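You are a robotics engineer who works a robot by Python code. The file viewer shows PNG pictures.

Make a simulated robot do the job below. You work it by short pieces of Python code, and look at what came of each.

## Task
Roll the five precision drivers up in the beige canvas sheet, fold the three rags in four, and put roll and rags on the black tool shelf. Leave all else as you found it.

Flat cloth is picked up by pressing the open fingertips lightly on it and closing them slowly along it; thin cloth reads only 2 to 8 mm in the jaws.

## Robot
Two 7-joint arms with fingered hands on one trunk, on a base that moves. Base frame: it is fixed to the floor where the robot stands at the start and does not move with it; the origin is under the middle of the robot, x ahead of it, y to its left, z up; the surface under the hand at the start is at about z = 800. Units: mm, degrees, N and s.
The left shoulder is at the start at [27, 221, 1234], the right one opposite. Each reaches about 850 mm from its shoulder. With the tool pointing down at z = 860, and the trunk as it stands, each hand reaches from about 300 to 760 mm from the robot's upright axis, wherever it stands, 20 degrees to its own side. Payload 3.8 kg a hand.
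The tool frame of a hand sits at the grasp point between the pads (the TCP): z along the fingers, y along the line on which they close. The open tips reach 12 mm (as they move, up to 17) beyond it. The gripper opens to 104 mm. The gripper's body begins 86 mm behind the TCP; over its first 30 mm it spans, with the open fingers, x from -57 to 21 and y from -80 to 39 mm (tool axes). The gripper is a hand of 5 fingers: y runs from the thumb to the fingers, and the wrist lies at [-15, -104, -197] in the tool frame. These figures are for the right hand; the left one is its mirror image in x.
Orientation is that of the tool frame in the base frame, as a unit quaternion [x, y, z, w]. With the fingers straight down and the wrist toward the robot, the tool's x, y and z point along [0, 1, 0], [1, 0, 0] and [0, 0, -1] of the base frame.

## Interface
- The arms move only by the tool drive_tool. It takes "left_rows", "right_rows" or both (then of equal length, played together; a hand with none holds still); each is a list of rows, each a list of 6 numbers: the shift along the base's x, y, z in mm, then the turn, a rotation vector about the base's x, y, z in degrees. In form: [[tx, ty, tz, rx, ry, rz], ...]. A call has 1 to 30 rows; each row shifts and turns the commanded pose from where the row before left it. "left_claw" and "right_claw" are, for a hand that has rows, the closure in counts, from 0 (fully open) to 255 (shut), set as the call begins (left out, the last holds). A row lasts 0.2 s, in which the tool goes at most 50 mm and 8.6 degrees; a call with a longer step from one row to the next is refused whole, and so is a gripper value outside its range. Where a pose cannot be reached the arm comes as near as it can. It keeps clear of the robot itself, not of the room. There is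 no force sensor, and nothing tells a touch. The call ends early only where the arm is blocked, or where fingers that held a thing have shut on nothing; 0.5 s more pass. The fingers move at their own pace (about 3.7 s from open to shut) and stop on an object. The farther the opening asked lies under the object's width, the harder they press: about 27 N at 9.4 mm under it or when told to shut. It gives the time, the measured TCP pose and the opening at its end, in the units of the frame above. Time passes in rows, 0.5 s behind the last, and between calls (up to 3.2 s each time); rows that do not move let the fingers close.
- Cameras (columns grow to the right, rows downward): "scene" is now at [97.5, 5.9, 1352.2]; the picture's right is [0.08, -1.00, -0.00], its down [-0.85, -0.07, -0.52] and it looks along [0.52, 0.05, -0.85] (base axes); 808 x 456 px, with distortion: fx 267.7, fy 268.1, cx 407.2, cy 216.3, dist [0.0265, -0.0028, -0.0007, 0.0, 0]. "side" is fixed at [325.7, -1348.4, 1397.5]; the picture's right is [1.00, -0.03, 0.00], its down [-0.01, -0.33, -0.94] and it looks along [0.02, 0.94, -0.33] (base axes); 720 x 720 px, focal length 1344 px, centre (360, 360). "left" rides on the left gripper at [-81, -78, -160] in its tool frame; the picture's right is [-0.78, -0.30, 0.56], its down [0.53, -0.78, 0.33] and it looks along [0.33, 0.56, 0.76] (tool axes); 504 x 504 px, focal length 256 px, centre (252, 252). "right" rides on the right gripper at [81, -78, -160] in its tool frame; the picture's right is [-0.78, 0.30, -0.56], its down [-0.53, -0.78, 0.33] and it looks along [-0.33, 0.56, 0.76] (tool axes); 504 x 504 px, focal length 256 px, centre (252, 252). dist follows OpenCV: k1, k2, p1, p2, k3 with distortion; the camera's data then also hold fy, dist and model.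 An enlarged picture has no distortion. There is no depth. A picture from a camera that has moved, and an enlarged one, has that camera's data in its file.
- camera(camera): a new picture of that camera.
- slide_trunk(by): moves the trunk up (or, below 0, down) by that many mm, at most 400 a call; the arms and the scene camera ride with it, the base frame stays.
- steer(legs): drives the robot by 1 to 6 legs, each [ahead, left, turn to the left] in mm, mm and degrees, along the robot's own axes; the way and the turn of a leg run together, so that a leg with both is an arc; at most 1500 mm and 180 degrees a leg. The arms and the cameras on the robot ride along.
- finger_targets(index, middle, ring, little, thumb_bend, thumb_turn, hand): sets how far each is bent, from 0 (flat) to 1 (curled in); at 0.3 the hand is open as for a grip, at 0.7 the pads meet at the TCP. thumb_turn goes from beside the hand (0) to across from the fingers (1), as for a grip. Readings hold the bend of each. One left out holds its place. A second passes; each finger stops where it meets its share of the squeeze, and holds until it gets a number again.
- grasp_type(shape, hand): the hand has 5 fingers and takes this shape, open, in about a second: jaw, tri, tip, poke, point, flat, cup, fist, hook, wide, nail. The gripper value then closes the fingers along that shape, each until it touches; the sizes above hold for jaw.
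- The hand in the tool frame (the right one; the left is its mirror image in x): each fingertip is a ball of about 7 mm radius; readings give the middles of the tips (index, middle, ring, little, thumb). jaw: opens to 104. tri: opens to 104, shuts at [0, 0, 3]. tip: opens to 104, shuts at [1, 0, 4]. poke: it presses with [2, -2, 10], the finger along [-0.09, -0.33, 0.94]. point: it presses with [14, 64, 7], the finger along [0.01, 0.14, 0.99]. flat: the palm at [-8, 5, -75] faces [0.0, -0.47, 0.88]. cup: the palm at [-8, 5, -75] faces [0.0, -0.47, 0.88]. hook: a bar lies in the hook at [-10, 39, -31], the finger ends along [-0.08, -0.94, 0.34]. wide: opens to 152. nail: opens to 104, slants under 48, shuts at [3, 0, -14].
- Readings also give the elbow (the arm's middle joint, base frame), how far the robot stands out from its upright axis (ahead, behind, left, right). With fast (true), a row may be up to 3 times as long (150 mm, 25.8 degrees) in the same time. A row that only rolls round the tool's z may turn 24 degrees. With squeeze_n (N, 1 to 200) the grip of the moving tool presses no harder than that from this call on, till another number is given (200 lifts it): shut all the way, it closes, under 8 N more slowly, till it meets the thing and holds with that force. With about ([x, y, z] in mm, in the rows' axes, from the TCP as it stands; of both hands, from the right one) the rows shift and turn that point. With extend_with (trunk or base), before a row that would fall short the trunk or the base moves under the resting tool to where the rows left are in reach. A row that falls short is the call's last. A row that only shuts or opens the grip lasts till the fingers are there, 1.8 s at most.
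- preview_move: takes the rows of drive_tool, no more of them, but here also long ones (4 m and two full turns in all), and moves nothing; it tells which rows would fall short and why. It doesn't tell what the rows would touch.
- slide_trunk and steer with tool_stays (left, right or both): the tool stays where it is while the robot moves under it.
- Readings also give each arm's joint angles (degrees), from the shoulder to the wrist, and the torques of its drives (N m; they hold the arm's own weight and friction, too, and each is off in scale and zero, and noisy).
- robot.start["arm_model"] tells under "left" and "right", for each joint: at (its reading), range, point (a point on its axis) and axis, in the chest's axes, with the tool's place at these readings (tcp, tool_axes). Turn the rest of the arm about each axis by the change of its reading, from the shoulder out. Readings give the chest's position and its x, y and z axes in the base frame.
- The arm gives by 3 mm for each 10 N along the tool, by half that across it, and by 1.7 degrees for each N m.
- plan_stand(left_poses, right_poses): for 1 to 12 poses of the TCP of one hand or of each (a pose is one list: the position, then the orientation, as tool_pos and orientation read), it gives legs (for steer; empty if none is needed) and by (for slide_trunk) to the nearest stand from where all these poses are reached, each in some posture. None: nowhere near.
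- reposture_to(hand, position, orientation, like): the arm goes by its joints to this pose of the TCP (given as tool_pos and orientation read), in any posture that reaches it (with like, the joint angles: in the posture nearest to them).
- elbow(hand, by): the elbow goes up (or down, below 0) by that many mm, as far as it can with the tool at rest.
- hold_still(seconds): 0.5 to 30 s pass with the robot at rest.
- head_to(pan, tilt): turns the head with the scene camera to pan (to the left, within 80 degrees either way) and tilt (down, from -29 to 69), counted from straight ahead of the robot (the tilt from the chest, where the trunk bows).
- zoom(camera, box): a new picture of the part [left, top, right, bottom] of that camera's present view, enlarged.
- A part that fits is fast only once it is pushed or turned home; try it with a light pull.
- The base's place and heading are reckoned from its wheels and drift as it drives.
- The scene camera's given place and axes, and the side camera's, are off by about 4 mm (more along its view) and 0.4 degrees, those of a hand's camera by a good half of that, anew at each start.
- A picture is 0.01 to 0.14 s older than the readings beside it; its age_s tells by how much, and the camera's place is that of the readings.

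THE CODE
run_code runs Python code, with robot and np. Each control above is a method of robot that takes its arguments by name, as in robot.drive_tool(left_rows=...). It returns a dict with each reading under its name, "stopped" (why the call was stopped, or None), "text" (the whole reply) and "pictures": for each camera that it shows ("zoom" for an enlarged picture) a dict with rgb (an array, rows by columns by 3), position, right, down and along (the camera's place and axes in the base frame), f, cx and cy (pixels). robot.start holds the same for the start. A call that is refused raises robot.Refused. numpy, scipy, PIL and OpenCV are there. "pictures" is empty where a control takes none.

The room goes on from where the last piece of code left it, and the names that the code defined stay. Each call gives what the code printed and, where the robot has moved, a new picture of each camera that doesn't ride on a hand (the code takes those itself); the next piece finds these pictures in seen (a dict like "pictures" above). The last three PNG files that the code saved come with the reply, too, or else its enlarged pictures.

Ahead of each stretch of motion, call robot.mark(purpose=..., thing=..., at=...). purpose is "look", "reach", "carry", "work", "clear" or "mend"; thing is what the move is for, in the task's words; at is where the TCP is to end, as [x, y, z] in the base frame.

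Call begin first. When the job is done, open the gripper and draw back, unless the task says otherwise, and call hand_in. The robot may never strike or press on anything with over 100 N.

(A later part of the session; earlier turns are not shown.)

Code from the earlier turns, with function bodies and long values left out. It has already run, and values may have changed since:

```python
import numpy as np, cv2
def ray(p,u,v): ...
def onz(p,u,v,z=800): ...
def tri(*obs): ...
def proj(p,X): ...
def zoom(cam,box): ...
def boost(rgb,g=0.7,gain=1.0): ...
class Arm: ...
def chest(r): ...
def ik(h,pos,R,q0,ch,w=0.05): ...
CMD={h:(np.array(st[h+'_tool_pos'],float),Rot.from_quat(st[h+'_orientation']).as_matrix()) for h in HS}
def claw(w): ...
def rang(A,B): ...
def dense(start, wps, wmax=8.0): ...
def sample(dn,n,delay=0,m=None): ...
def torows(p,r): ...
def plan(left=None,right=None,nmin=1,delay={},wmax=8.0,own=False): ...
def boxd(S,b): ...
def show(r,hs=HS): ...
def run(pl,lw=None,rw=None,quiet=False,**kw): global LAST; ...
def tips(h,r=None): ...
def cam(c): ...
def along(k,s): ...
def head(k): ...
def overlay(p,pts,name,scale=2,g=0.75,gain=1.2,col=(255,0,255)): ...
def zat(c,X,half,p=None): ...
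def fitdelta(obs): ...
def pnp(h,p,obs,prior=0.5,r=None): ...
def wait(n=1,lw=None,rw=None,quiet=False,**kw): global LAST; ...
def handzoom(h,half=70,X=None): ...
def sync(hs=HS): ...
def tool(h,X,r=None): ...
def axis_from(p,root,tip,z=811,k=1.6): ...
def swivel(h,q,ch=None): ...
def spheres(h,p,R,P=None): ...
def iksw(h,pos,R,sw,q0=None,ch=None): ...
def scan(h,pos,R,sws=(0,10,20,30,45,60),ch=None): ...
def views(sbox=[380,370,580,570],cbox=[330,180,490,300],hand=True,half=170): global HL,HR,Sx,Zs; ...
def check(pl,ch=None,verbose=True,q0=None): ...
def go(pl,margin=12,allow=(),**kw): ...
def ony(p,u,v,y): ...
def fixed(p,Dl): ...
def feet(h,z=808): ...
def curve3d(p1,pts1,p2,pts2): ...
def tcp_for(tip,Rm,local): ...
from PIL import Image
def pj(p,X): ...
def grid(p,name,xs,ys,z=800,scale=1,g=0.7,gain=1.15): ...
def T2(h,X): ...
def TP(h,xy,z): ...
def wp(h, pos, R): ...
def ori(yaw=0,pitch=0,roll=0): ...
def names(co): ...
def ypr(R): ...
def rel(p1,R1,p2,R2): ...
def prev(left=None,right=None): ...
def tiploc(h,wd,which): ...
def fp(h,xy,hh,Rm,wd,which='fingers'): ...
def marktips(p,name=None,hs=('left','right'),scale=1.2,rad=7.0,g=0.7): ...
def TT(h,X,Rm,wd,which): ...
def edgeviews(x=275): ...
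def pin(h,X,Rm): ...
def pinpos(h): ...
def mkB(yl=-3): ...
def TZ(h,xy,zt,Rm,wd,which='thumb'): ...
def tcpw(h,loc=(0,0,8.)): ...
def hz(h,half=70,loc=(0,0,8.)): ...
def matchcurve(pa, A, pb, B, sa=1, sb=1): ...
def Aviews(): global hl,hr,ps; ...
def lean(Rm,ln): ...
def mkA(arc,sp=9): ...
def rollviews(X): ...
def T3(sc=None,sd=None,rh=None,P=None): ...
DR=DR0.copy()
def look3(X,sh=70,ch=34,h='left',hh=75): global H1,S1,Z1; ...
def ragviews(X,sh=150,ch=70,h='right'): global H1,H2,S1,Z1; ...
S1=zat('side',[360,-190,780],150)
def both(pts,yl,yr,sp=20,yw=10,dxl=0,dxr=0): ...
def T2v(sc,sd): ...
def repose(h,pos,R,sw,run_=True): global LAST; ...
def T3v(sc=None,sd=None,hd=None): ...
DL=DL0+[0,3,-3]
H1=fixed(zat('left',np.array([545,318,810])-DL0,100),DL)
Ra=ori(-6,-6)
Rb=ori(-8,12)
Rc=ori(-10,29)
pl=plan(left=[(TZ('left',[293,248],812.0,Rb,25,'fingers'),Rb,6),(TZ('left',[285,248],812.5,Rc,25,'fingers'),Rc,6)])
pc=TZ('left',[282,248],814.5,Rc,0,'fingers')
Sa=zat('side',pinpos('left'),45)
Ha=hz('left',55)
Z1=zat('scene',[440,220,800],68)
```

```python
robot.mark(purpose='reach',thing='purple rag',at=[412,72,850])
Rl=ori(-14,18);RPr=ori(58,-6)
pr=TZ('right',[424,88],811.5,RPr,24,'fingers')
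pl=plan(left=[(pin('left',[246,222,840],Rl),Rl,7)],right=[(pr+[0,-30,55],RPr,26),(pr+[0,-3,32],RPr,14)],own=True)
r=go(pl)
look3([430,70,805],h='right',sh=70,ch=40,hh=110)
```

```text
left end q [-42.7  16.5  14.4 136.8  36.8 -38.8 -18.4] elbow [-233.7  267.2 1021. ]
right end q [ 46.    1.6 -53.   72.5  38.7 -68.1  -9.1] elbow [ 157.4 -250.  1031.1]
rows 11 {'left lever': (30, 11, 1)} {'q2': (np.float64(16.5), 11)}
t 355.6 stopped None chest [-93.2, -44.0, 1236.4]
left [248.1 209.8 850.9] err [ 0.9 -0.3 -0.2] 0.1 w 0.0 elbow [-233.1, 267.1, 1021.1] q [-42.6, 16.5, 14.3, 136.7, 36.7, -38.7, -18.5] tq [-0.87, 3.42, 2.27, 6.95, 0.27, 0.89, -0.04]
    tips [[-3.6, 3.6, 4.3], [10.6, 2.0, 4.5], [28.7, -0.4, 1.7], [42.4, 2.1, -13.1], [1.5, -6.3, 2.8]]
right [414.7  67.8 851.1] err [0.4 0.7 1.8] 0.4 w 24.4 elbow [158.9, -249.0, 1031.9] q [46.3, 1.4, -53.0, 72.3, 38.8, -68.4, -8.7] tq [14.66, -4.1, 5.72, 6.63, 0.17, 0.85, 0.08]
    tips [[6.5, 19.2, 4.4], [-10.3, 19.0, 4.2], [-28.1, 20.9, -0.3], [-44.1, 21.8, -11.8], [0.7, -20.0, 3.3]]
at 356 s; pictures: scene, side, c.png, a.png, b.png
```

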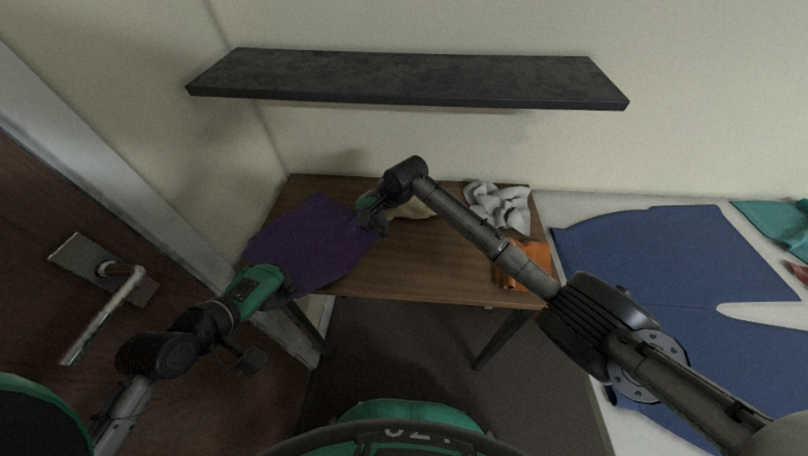

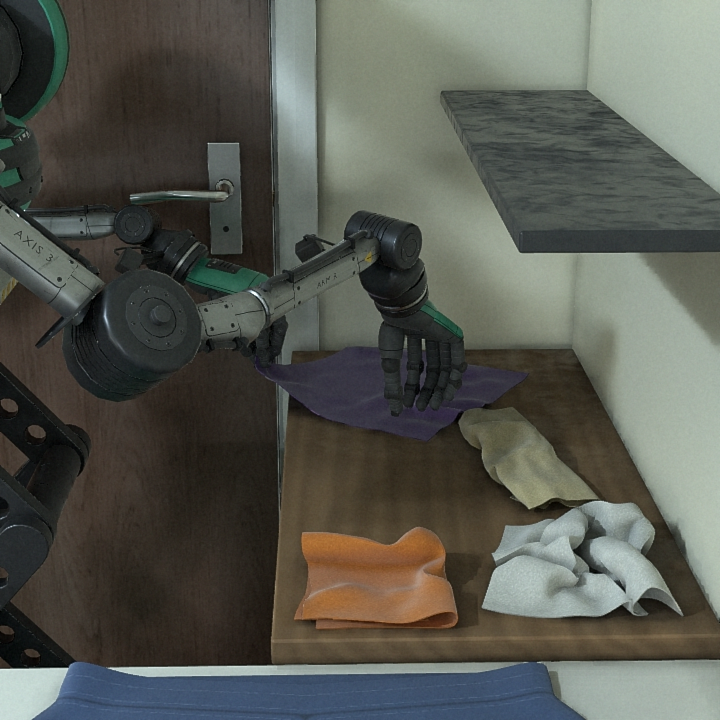

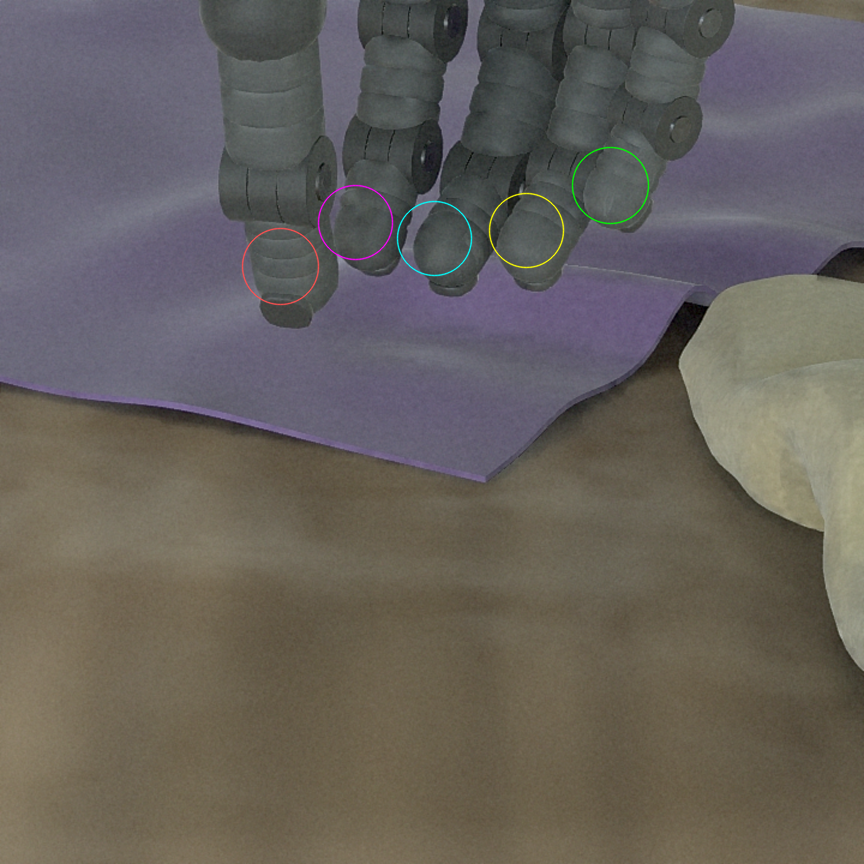

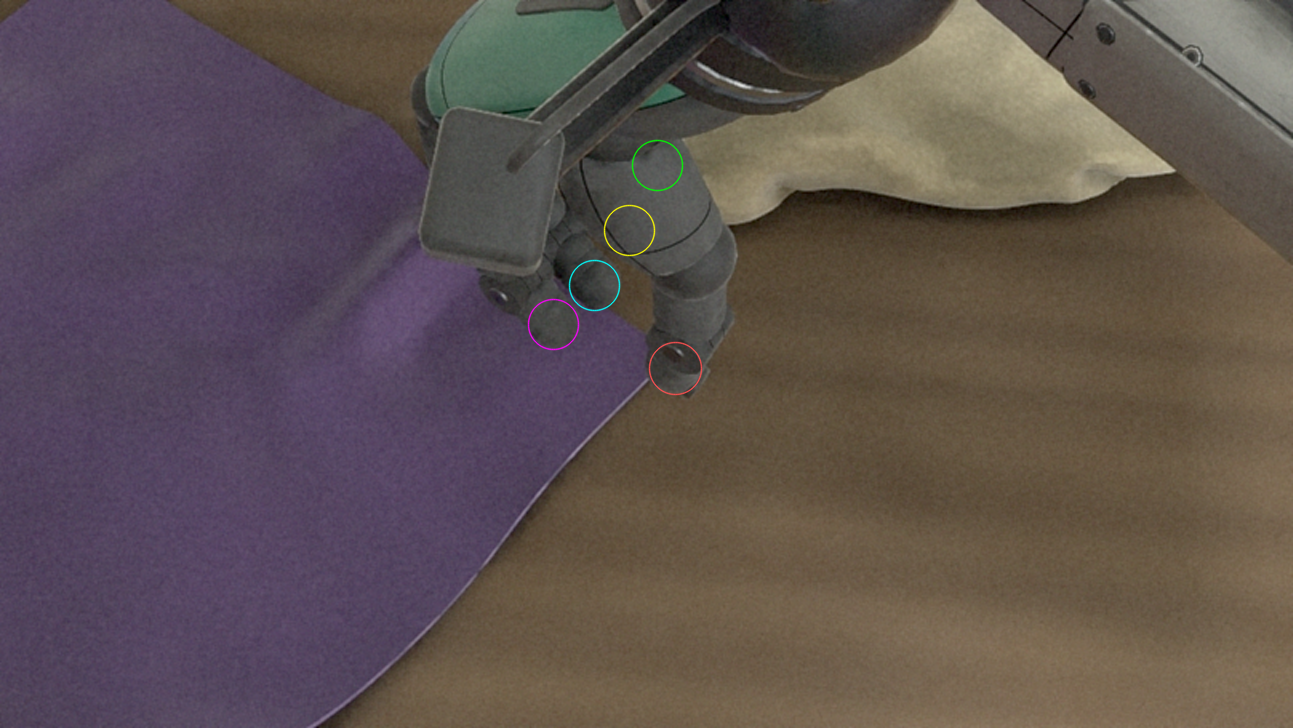

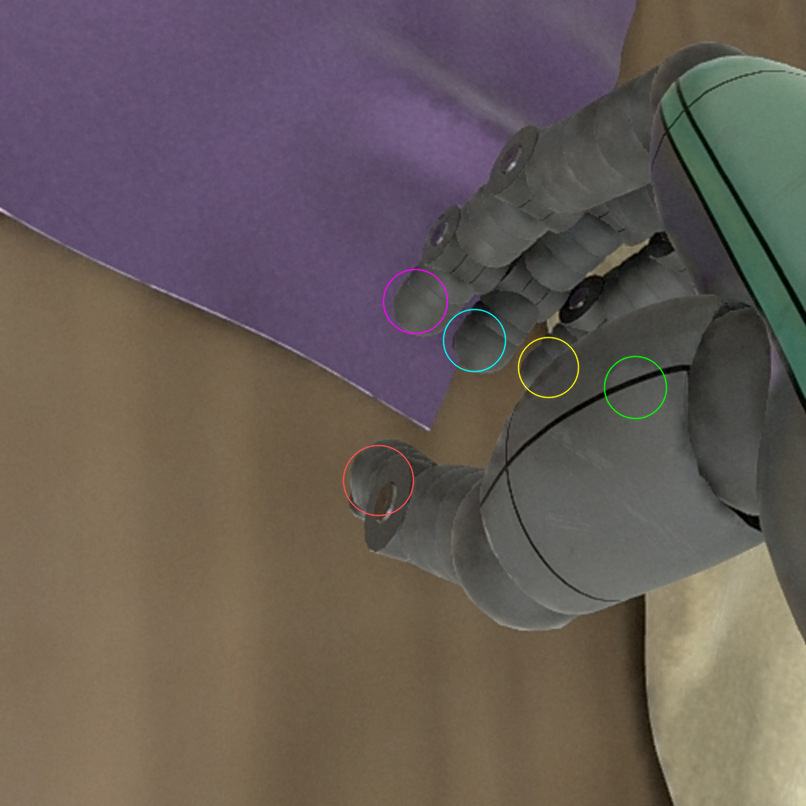

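```python
P1=onz(H1,430/1.6,429/1.6,802.5)[:2];e1=onz(H1,300/1.6,355/1.6,802.5)[:2]-P1;e2=onz(H1,455/1.6,372/1.6,802.5)[:2]-P1
e1/=np.linalg.norm(e1);e2/=np.linalg.norm(e2);print(P1,np.degrees(np.arctan2(e1[1],e1[0])),np.degrees(np.arctan2(e2[1],e2[0])),tri((H1,430/1.6,429/1.6),(S1,486/1.2,479/1.2)))
n1=np.array([e1[1],-e1[0]]);F=P1+19*e1+28*n1;print(F)
pr=TZ('right',F,813.0,RPr,24,'fingers')
Ra=ori(34,-6);Rb=ori(16,-6);Rl=ori(-14,14)
wr=[(TZ('right',[360,10],812.0,Ra,24,'fingers'),Ra,14),(TZ('right',[306,-62],811.5,Rb,24,'fingers'),Rb,14)]
wl=[(pin('left',[248,205,842],Rl),Rl,6),(pin('left',[250,158,845],Rl),Rl,8)]
for a,b in zip(wr,wl): print(np.linalg.norm((a[0]+DR+a[1]@tiploc('right',24,'fingers'))-(b[0]+DL)))
print(np.linalg.norm(np.r_[F,806]-pinpos('left')))
```

```text
[438.4  63. ] 148.53815090436197 55.71134262803154 (array([440. ,  63. , 798.8]), [0.5, 0.5])
[436.8  96.8]
228.3378582132289
231.0736703170443
230.74017745622774
at 356 s; pictures: none, as the robot has not moved
```

```python
robot.mark(purpose='work',thing='purple rag',at=[270,-45,805])
r=go(plan(right=[(pr+[0,0,9],RPr,9),(pr,RPr,4)]),allow=('right table',))
wr=[(TZ('right',[385,46],812.4,ori(44,-6),24,'fingers'),ori(44,-6),14),(TZ('right',[338,2],812.0,ori(28,-6),24,'fingers'),ori(28,-6),14),(TZ('right',[304,-32],811.6,Rb,24,'fingers'),Rb,14)]
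wl=[(pin('left',[250,184,842],Rl),Rl,4)]
pl=plan(left=wl,right=wr)
print([round(np.linalg.norm(pl['right'][0][i]+DR+pl['right'][1][i].as_matrix()@tiploc('right',24,'fingers')-pl['left'][0][i]-DL-[1,0,-4])) for i in range(len(pl['left'][0]))])
r=go(pl,allow=('right table',))
ragviews([380,100,810],sh=130,ch=75)
```

```text
right end q [ 47.1  -2.5 -53.7  62.   38.9 -62.2 -12.5] elbow [ 159.7 -229.  1036.2]
rows 7 {} {}
t 357.3 stopped None chest [-93.4, -43.9, 1236.6]
right [427.7  79.8 820.3] err [0.6 0.8 1.5] 0.3 w 24.3 elbow [168.0, -235.1, 1044.9] q [49.7, -1.1, -58.0, 61.8, 42.5, -60.8, -10.0] tq [14.91, -5.15, 5.16, 6.18, 0.17, 0.8, 0.02]
    tips [[6.5, 19.2, 4.4], [-10.3, 19.0, 4.2], [-28.1, 20.9, -0.3], [-44.1, 21.8, -11.8], [0.7, -20.0, 3.3]]
[230, 228, 224, 221, 218, 216, 214, 213, 212, 212, 212, 214, 216, 219, 223, 225]
left end q [-37.4  10.9   7.4 139.1  24.  -48.6 -13.8] elbow [-217.9  236.4  998.7]
right end q [ 20.6  22.5 -55.9 114.1   5.8 -81.4  44.5] elbow [  44.5 -354.2  972.7]
rows 15 {'left lever': (40, 11, 1)} {'q2': (np.float64(10.9), 15)}
t 360.8 stopped None chest [-93.4, -43.9, 1236.6]
left [252.1 171.9 852.9] err [ 0.6 -0.1 -0.2] 0.2 w 0.0 elbow [-215.9, 250.0, 1002.0] q [-37.5, 13.8, 6.7, 139.1, 22.9, -47.9, -10.3] tq [0.0, 2.07, 1.57, 7.38, 0.2, 0.87, -0.09]
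    tips [[-3.6, 3.6, 4.3], [11.9, 2.0, 3.7], [28.7, -0.4, 1.7], [42.4, 2.1, -13.1], [1.5, -6.3, 2.8]]
right [287.6 -36.7 819.1] err [0.1 1.2 1.7] 0.4 w 24.3 elbow [46.0, -354.0, 972.9] q [21.0, 22.4, -56.1, 114.2, 6.1, -81.8, 45.0] tq [9.38, -2.23, 4.79, 6.44, -0.14, 0.47, -0.01]
    tips [[6.5, 19.2, 4.4], [-10.3, 19.0, 4.2], [-28.1, 20.9, -0.3], [-44.1, 21.8, -11.8], [0.7, -20.0, 3.3]]
at 361 s; pictures: scene, side, c.png, a.png, b.png
```

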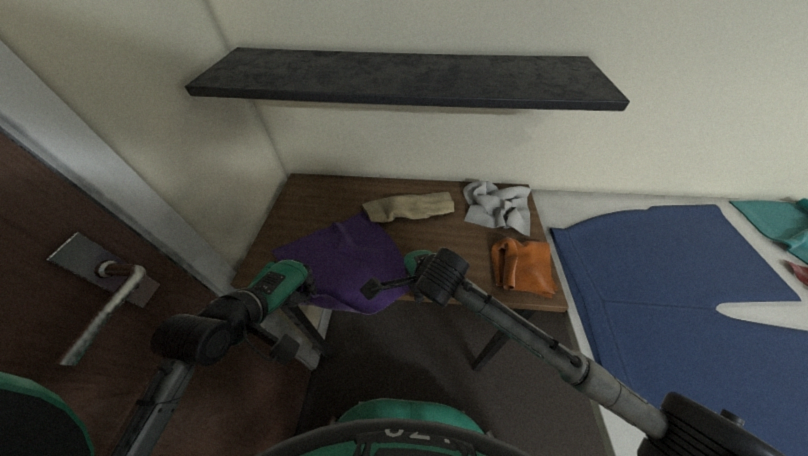

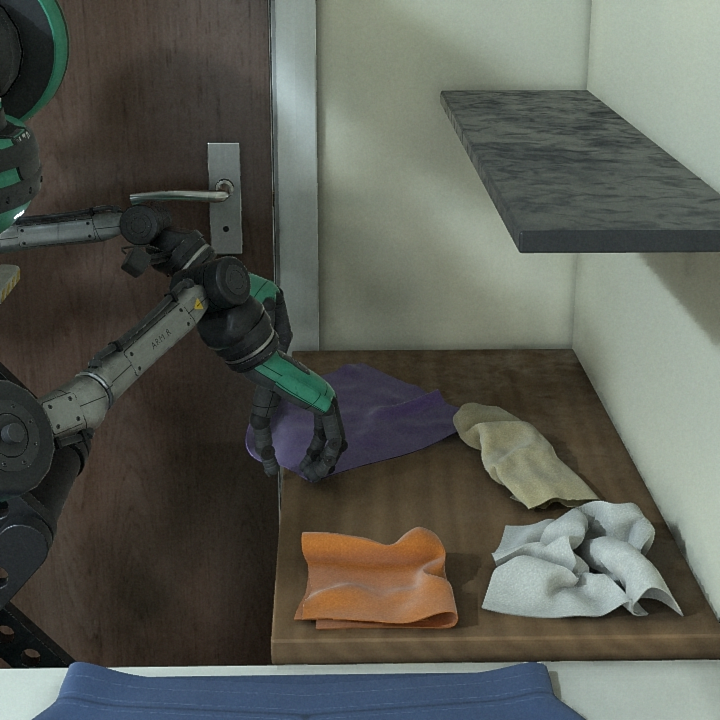

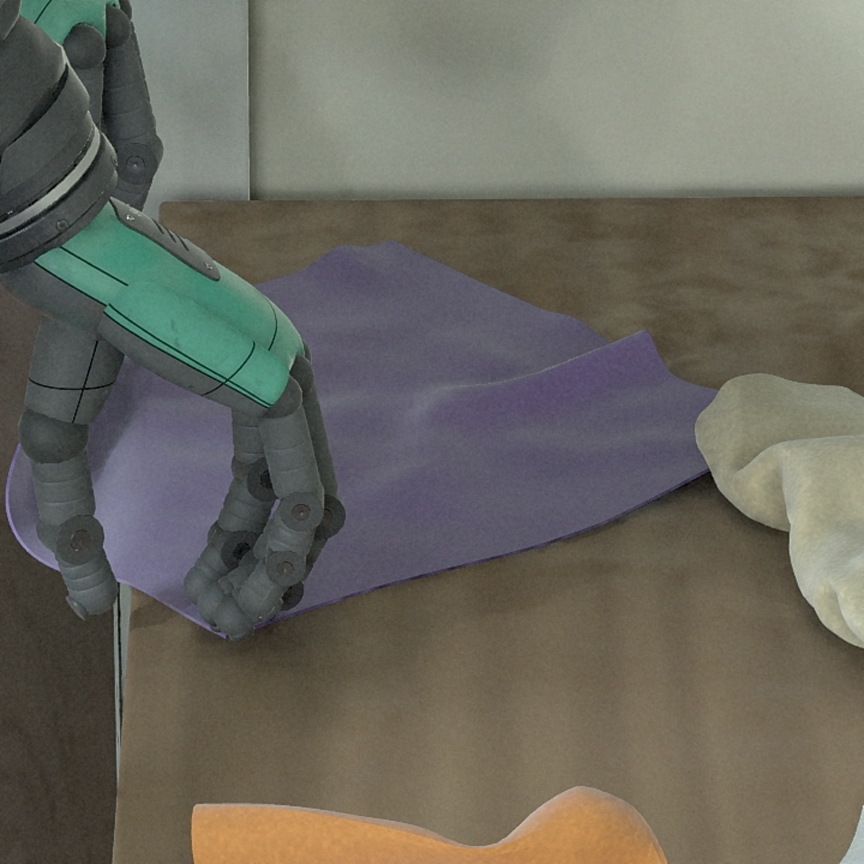

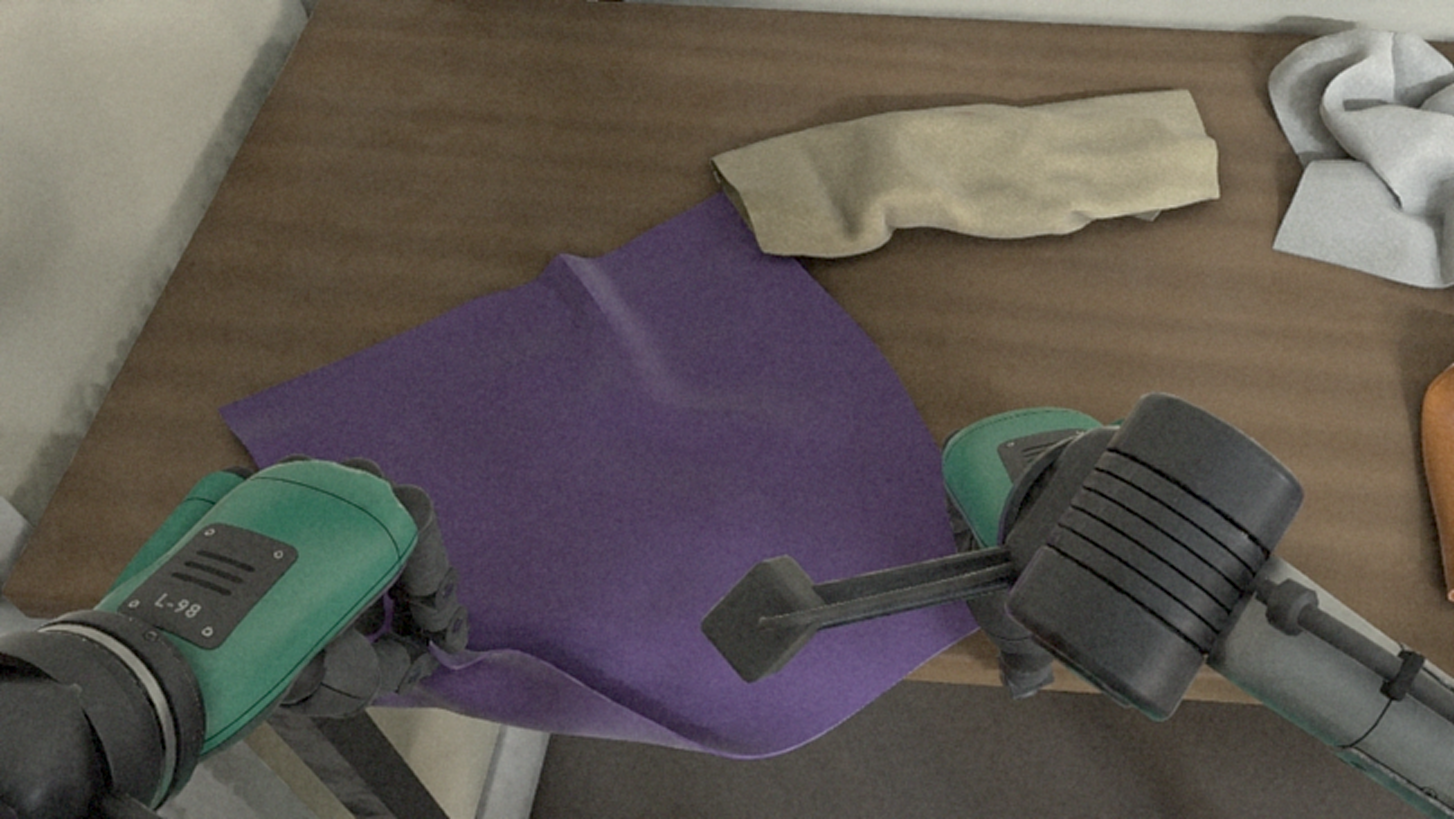

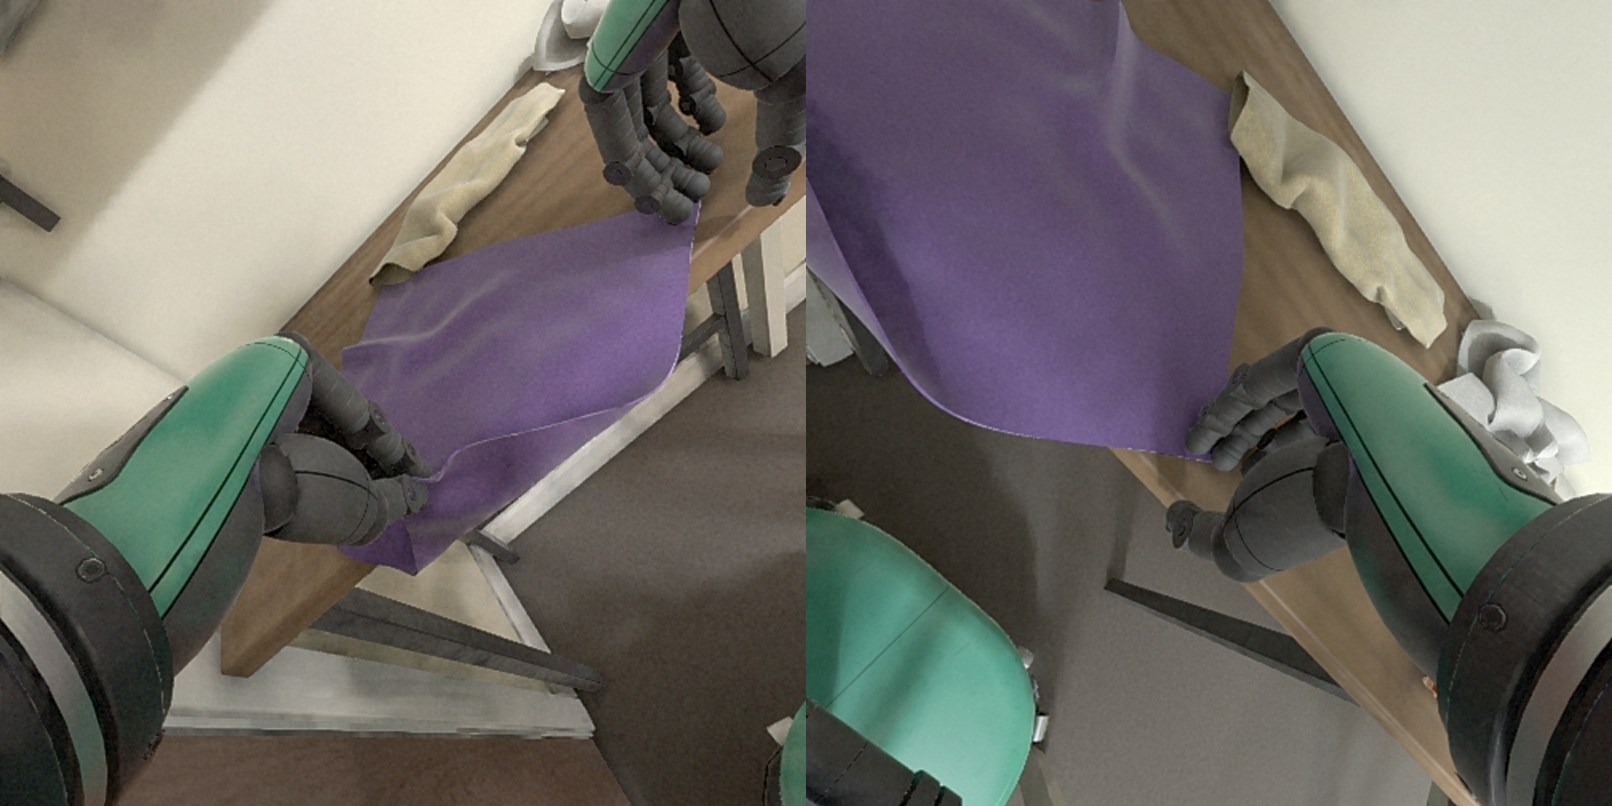

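```python
H1=hz('right',60);HL=fixed(zoom('left',[370,60,504,194]),DL)
Image.fromarray(np.hstack([marktips(H1,scale=1.6,hs=('right',)),marktips(HL,scale=1.6,hs=())])).save('b.png')
Za=zat('scene',[510,110,810],25);marktips(Za,'a.png',hs=(),scale=1.8)
print(tips('right')+DR)
print(onz(S1,229/1.2,638/1.2,800),onz(H2,(1215-806)/1.6,461/1.6,801.5),onz(H2,(1110-806)/1.6,448/1.6,801.5),onz(H2,(1232-806)/1.6,350/1.6,801.5))
```

```text
[[301.3 -22.4 807.2]
 [305.6 -38.6 807.4]
 [312.7 -55.1 811.5]
 [319.1 -70.  822.8]
 [265.4 -38.5 812.4]]
[309.9 -48.3 800. ] [305.8 -39.  801.5] [270.4   4.9 801.5] [364.2  -5.6 801.5]
at 361 s; pictures: b.png, a.png
```

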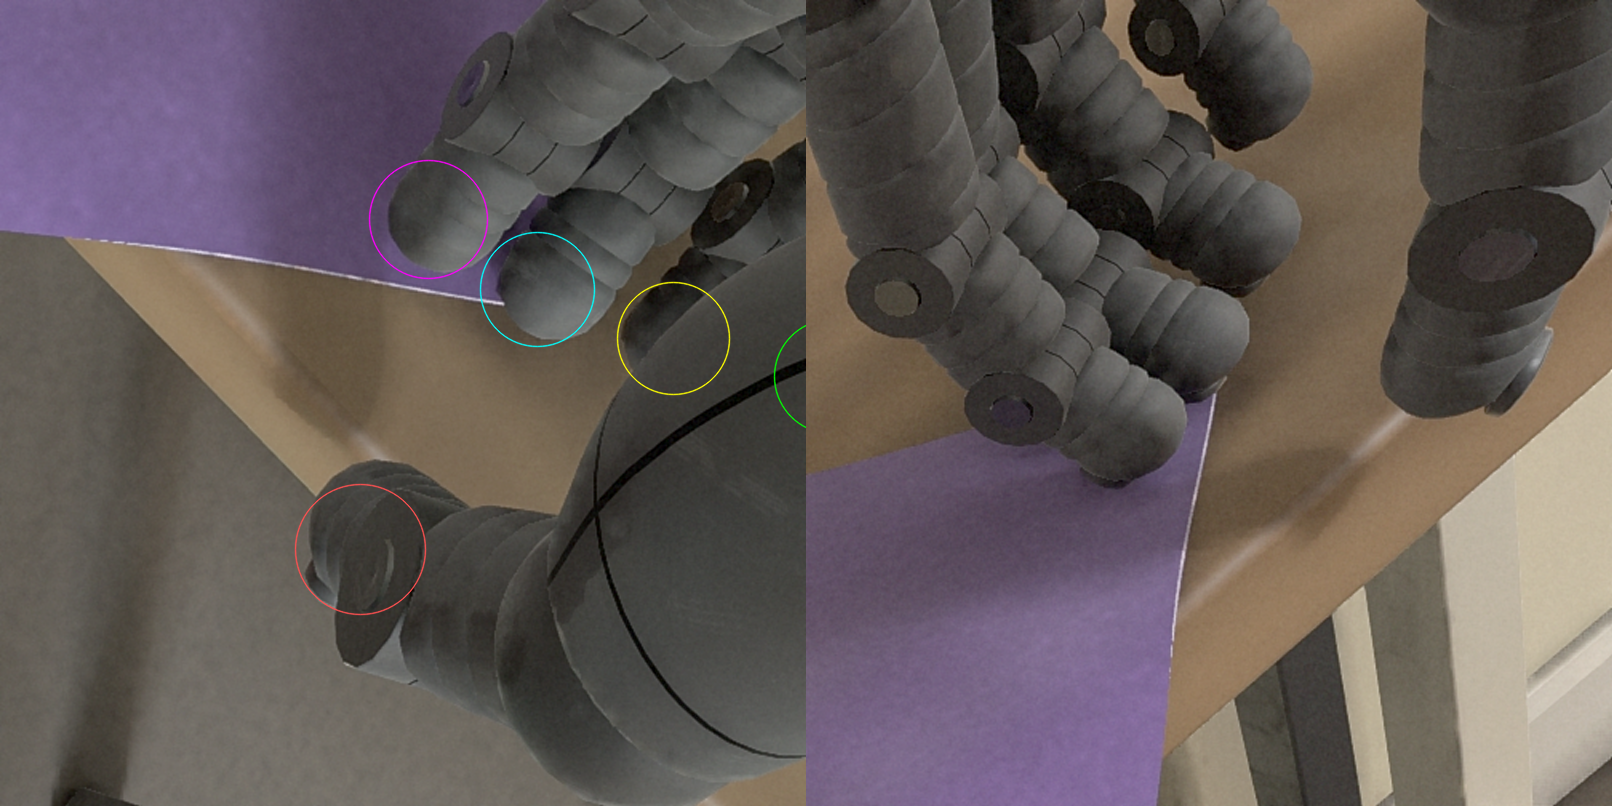

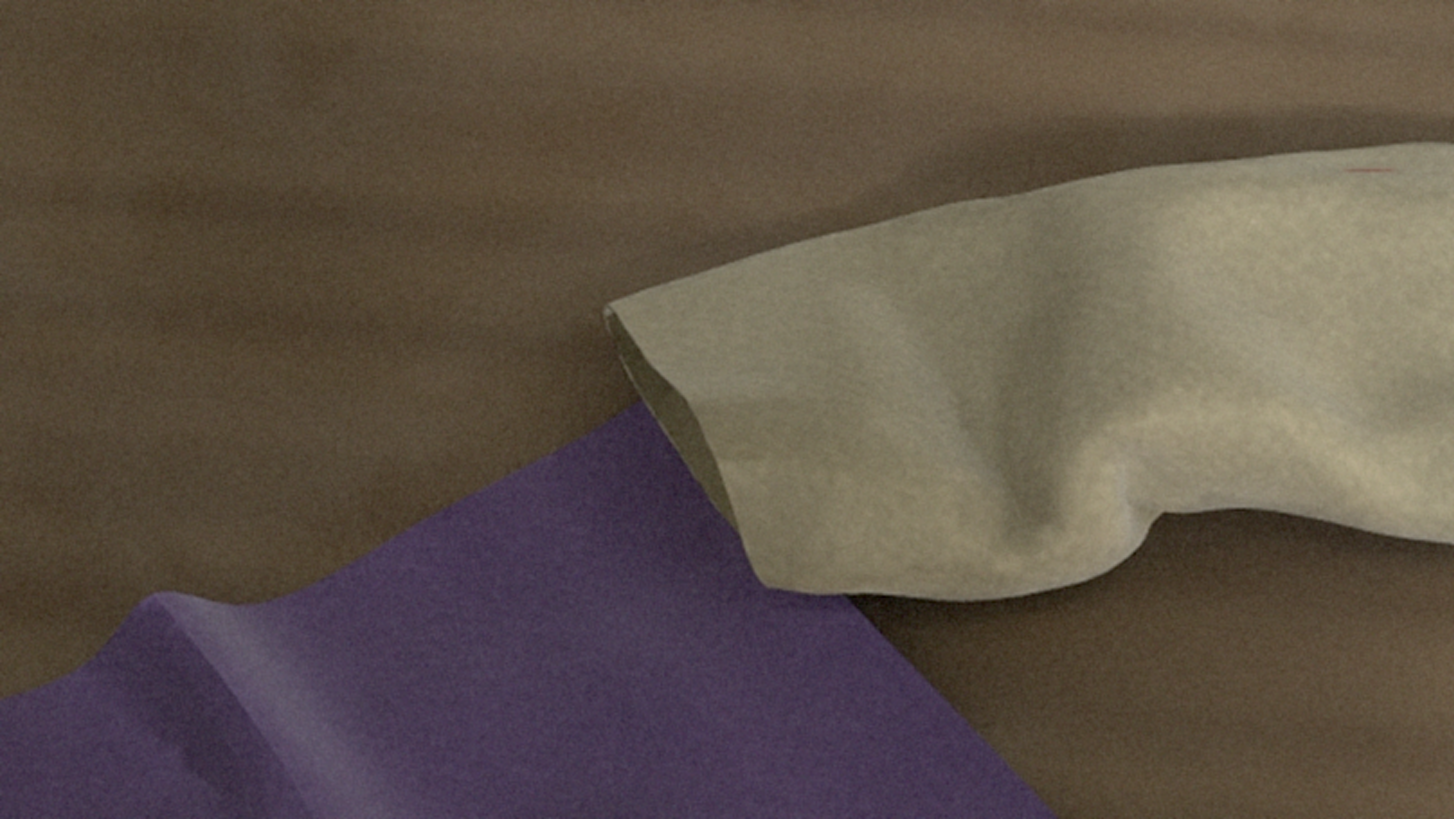

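```python
robot.mark(purpose='mend',thing='purple rag',at=[270,-35,808])
Rc=ori(32,28);F=np.array([314,-12.])
pR,RR_=CMD['right']
p1=TZ('right',F,822,Rc,48,'fingers');p2=TZ('right',F,811.2,Rc,48,'fingers')
pl=plan(right=[(pR+[-2,0,10],ori(18,-2),7),(p1,Rc,8)])
r=go(pl,rw=48,allow=('right table',))
look3([300,-25,803],h='right',sh=60,ch=34,hh=80)
```

```text
right end q [  5.6  36.1 -56.9 116.4 -28.7 -34.6  56.7] elbow [ -28.5 -417.1  984.8]
rows 7 {} {}
t 362.6 stopped None chest [-93.2, -44.0, 1235.9]
right [289.6 -27.8 812.3] err [-0.4  0.8  1.8] 0.3 w 48.3 elbow [-24.0, -419.1, 986.1] q [6.8, 36.7, -58.1, 116.9, -28.5, -35.7, 57.7] tq [6.23, 0.06, 4.42, 7.55, -0.28, 0.67, 0.08]
    tips [[6.5, 30.5, 3.5], [-11.0, 31.4, 4.0], [-27.9, 31.9, -0.2], [-42.5, 33.4, -11.7], [0.2, -31.5, 2.6]]
at 363 s; pictures: scene, side, c.png, a.png, b.png
```

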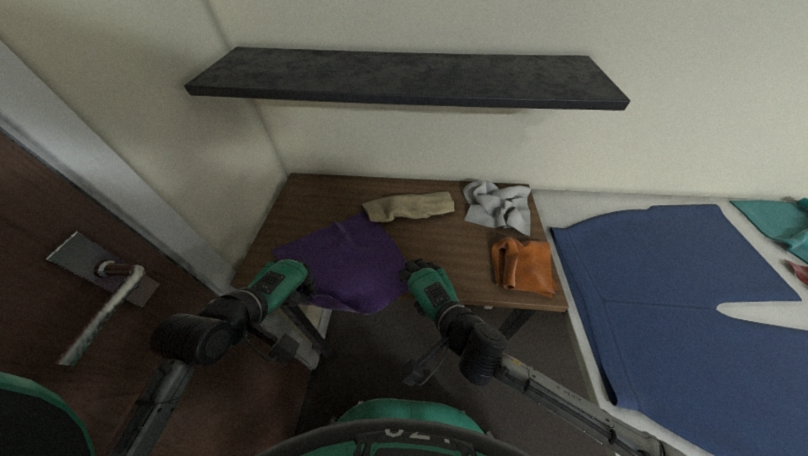

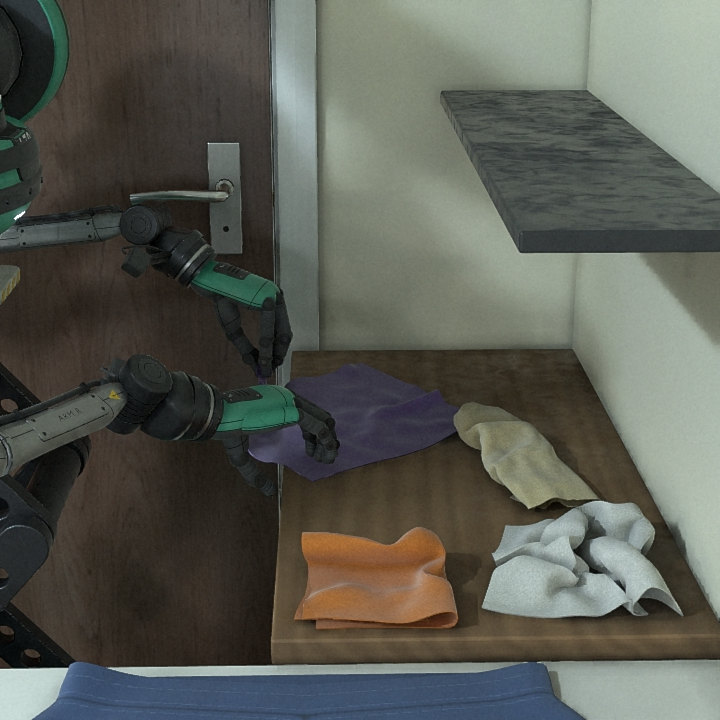

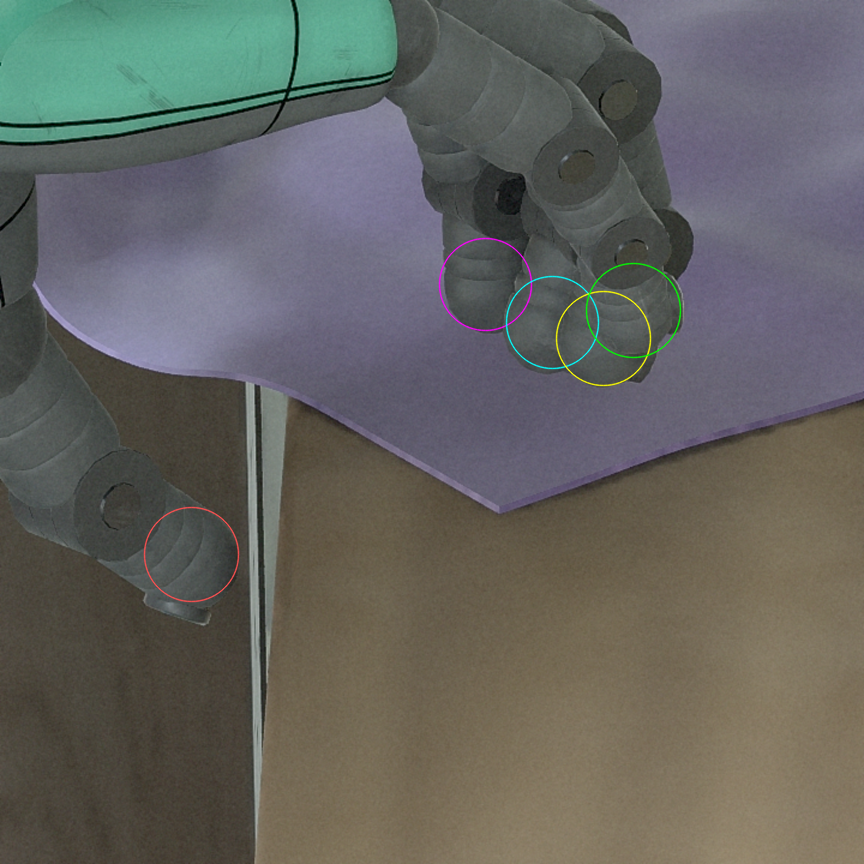

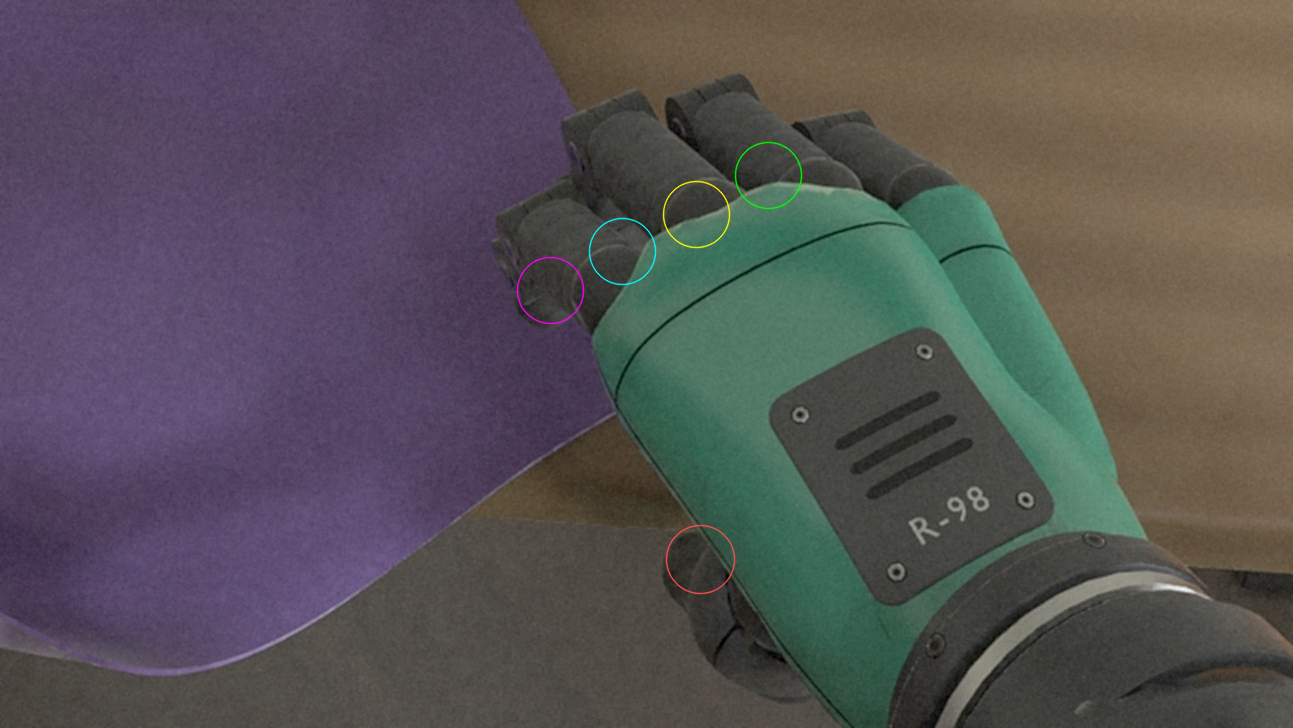

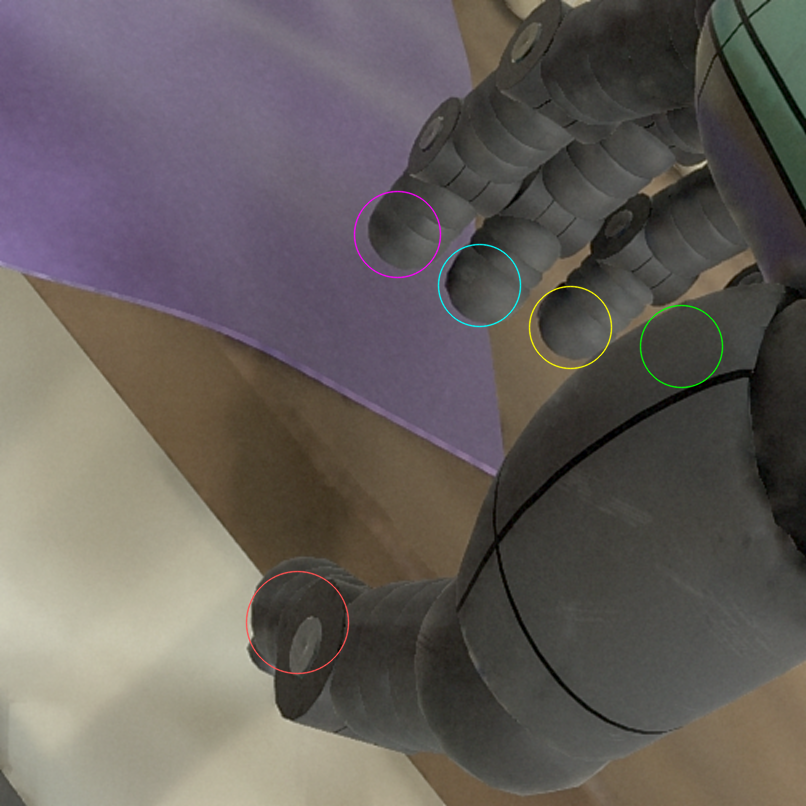

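```python
robot.mark(purpose='work',thing='purple rag',at=[272,-32,808])
F=np.array([316,-11.])
r=go(plan(right=[(TZ('right',F,810.8,Rc,48,'fingers'),None,5)]),allow=('right table',),quiet=True)
Rd=ori(26,29);F1=np.array([284,-24.])
r=go(plan(right=[(TZ('right',F1,811.0,Rd,24,'fingers'),Rd,4.8)]),rw=24,allow=('right table',))
look3([275,-30,803],h='right',sh=60,ch=80,hh=80)
```

```text
right end q [  6.2  35.5 -57.8 114.1 -30.6 -33.5  58.8] elbow [ -26.1 -414.6  982.7]
rows 4 {} {}
right end q [ -2.2  33.6 -55.3 117.7 -41.5 -38.4  63.4] elbow [ -62.4 -406.5  976.7]
rows 7 {} {}
t 365.6 stopped None chest [-93.3, -43.9, 1235.9]
right [268.6 -32.1 806.7] err [0.3 1.  1.9] 0.5 w 23.2 elbow [-61.8, -406.0, 976.1] q [-2.1, 33.5, -55.2, 118.2, -40.3, -39.0, 62.6] tq [4.94, 1.08, 3.03, 7.51, -0.25, 0.44, -0.01]
    tips [[5.8, 18.3, 4.0], [-11.6, 20.0, 4.0], [-27.5, 20.1, 0.1], [-43.1, 19.9, -12.1], [-0.3, -21.0, 2.6]]
at 366 s; pictures: scene, side, c.png, a.png, b.png
```

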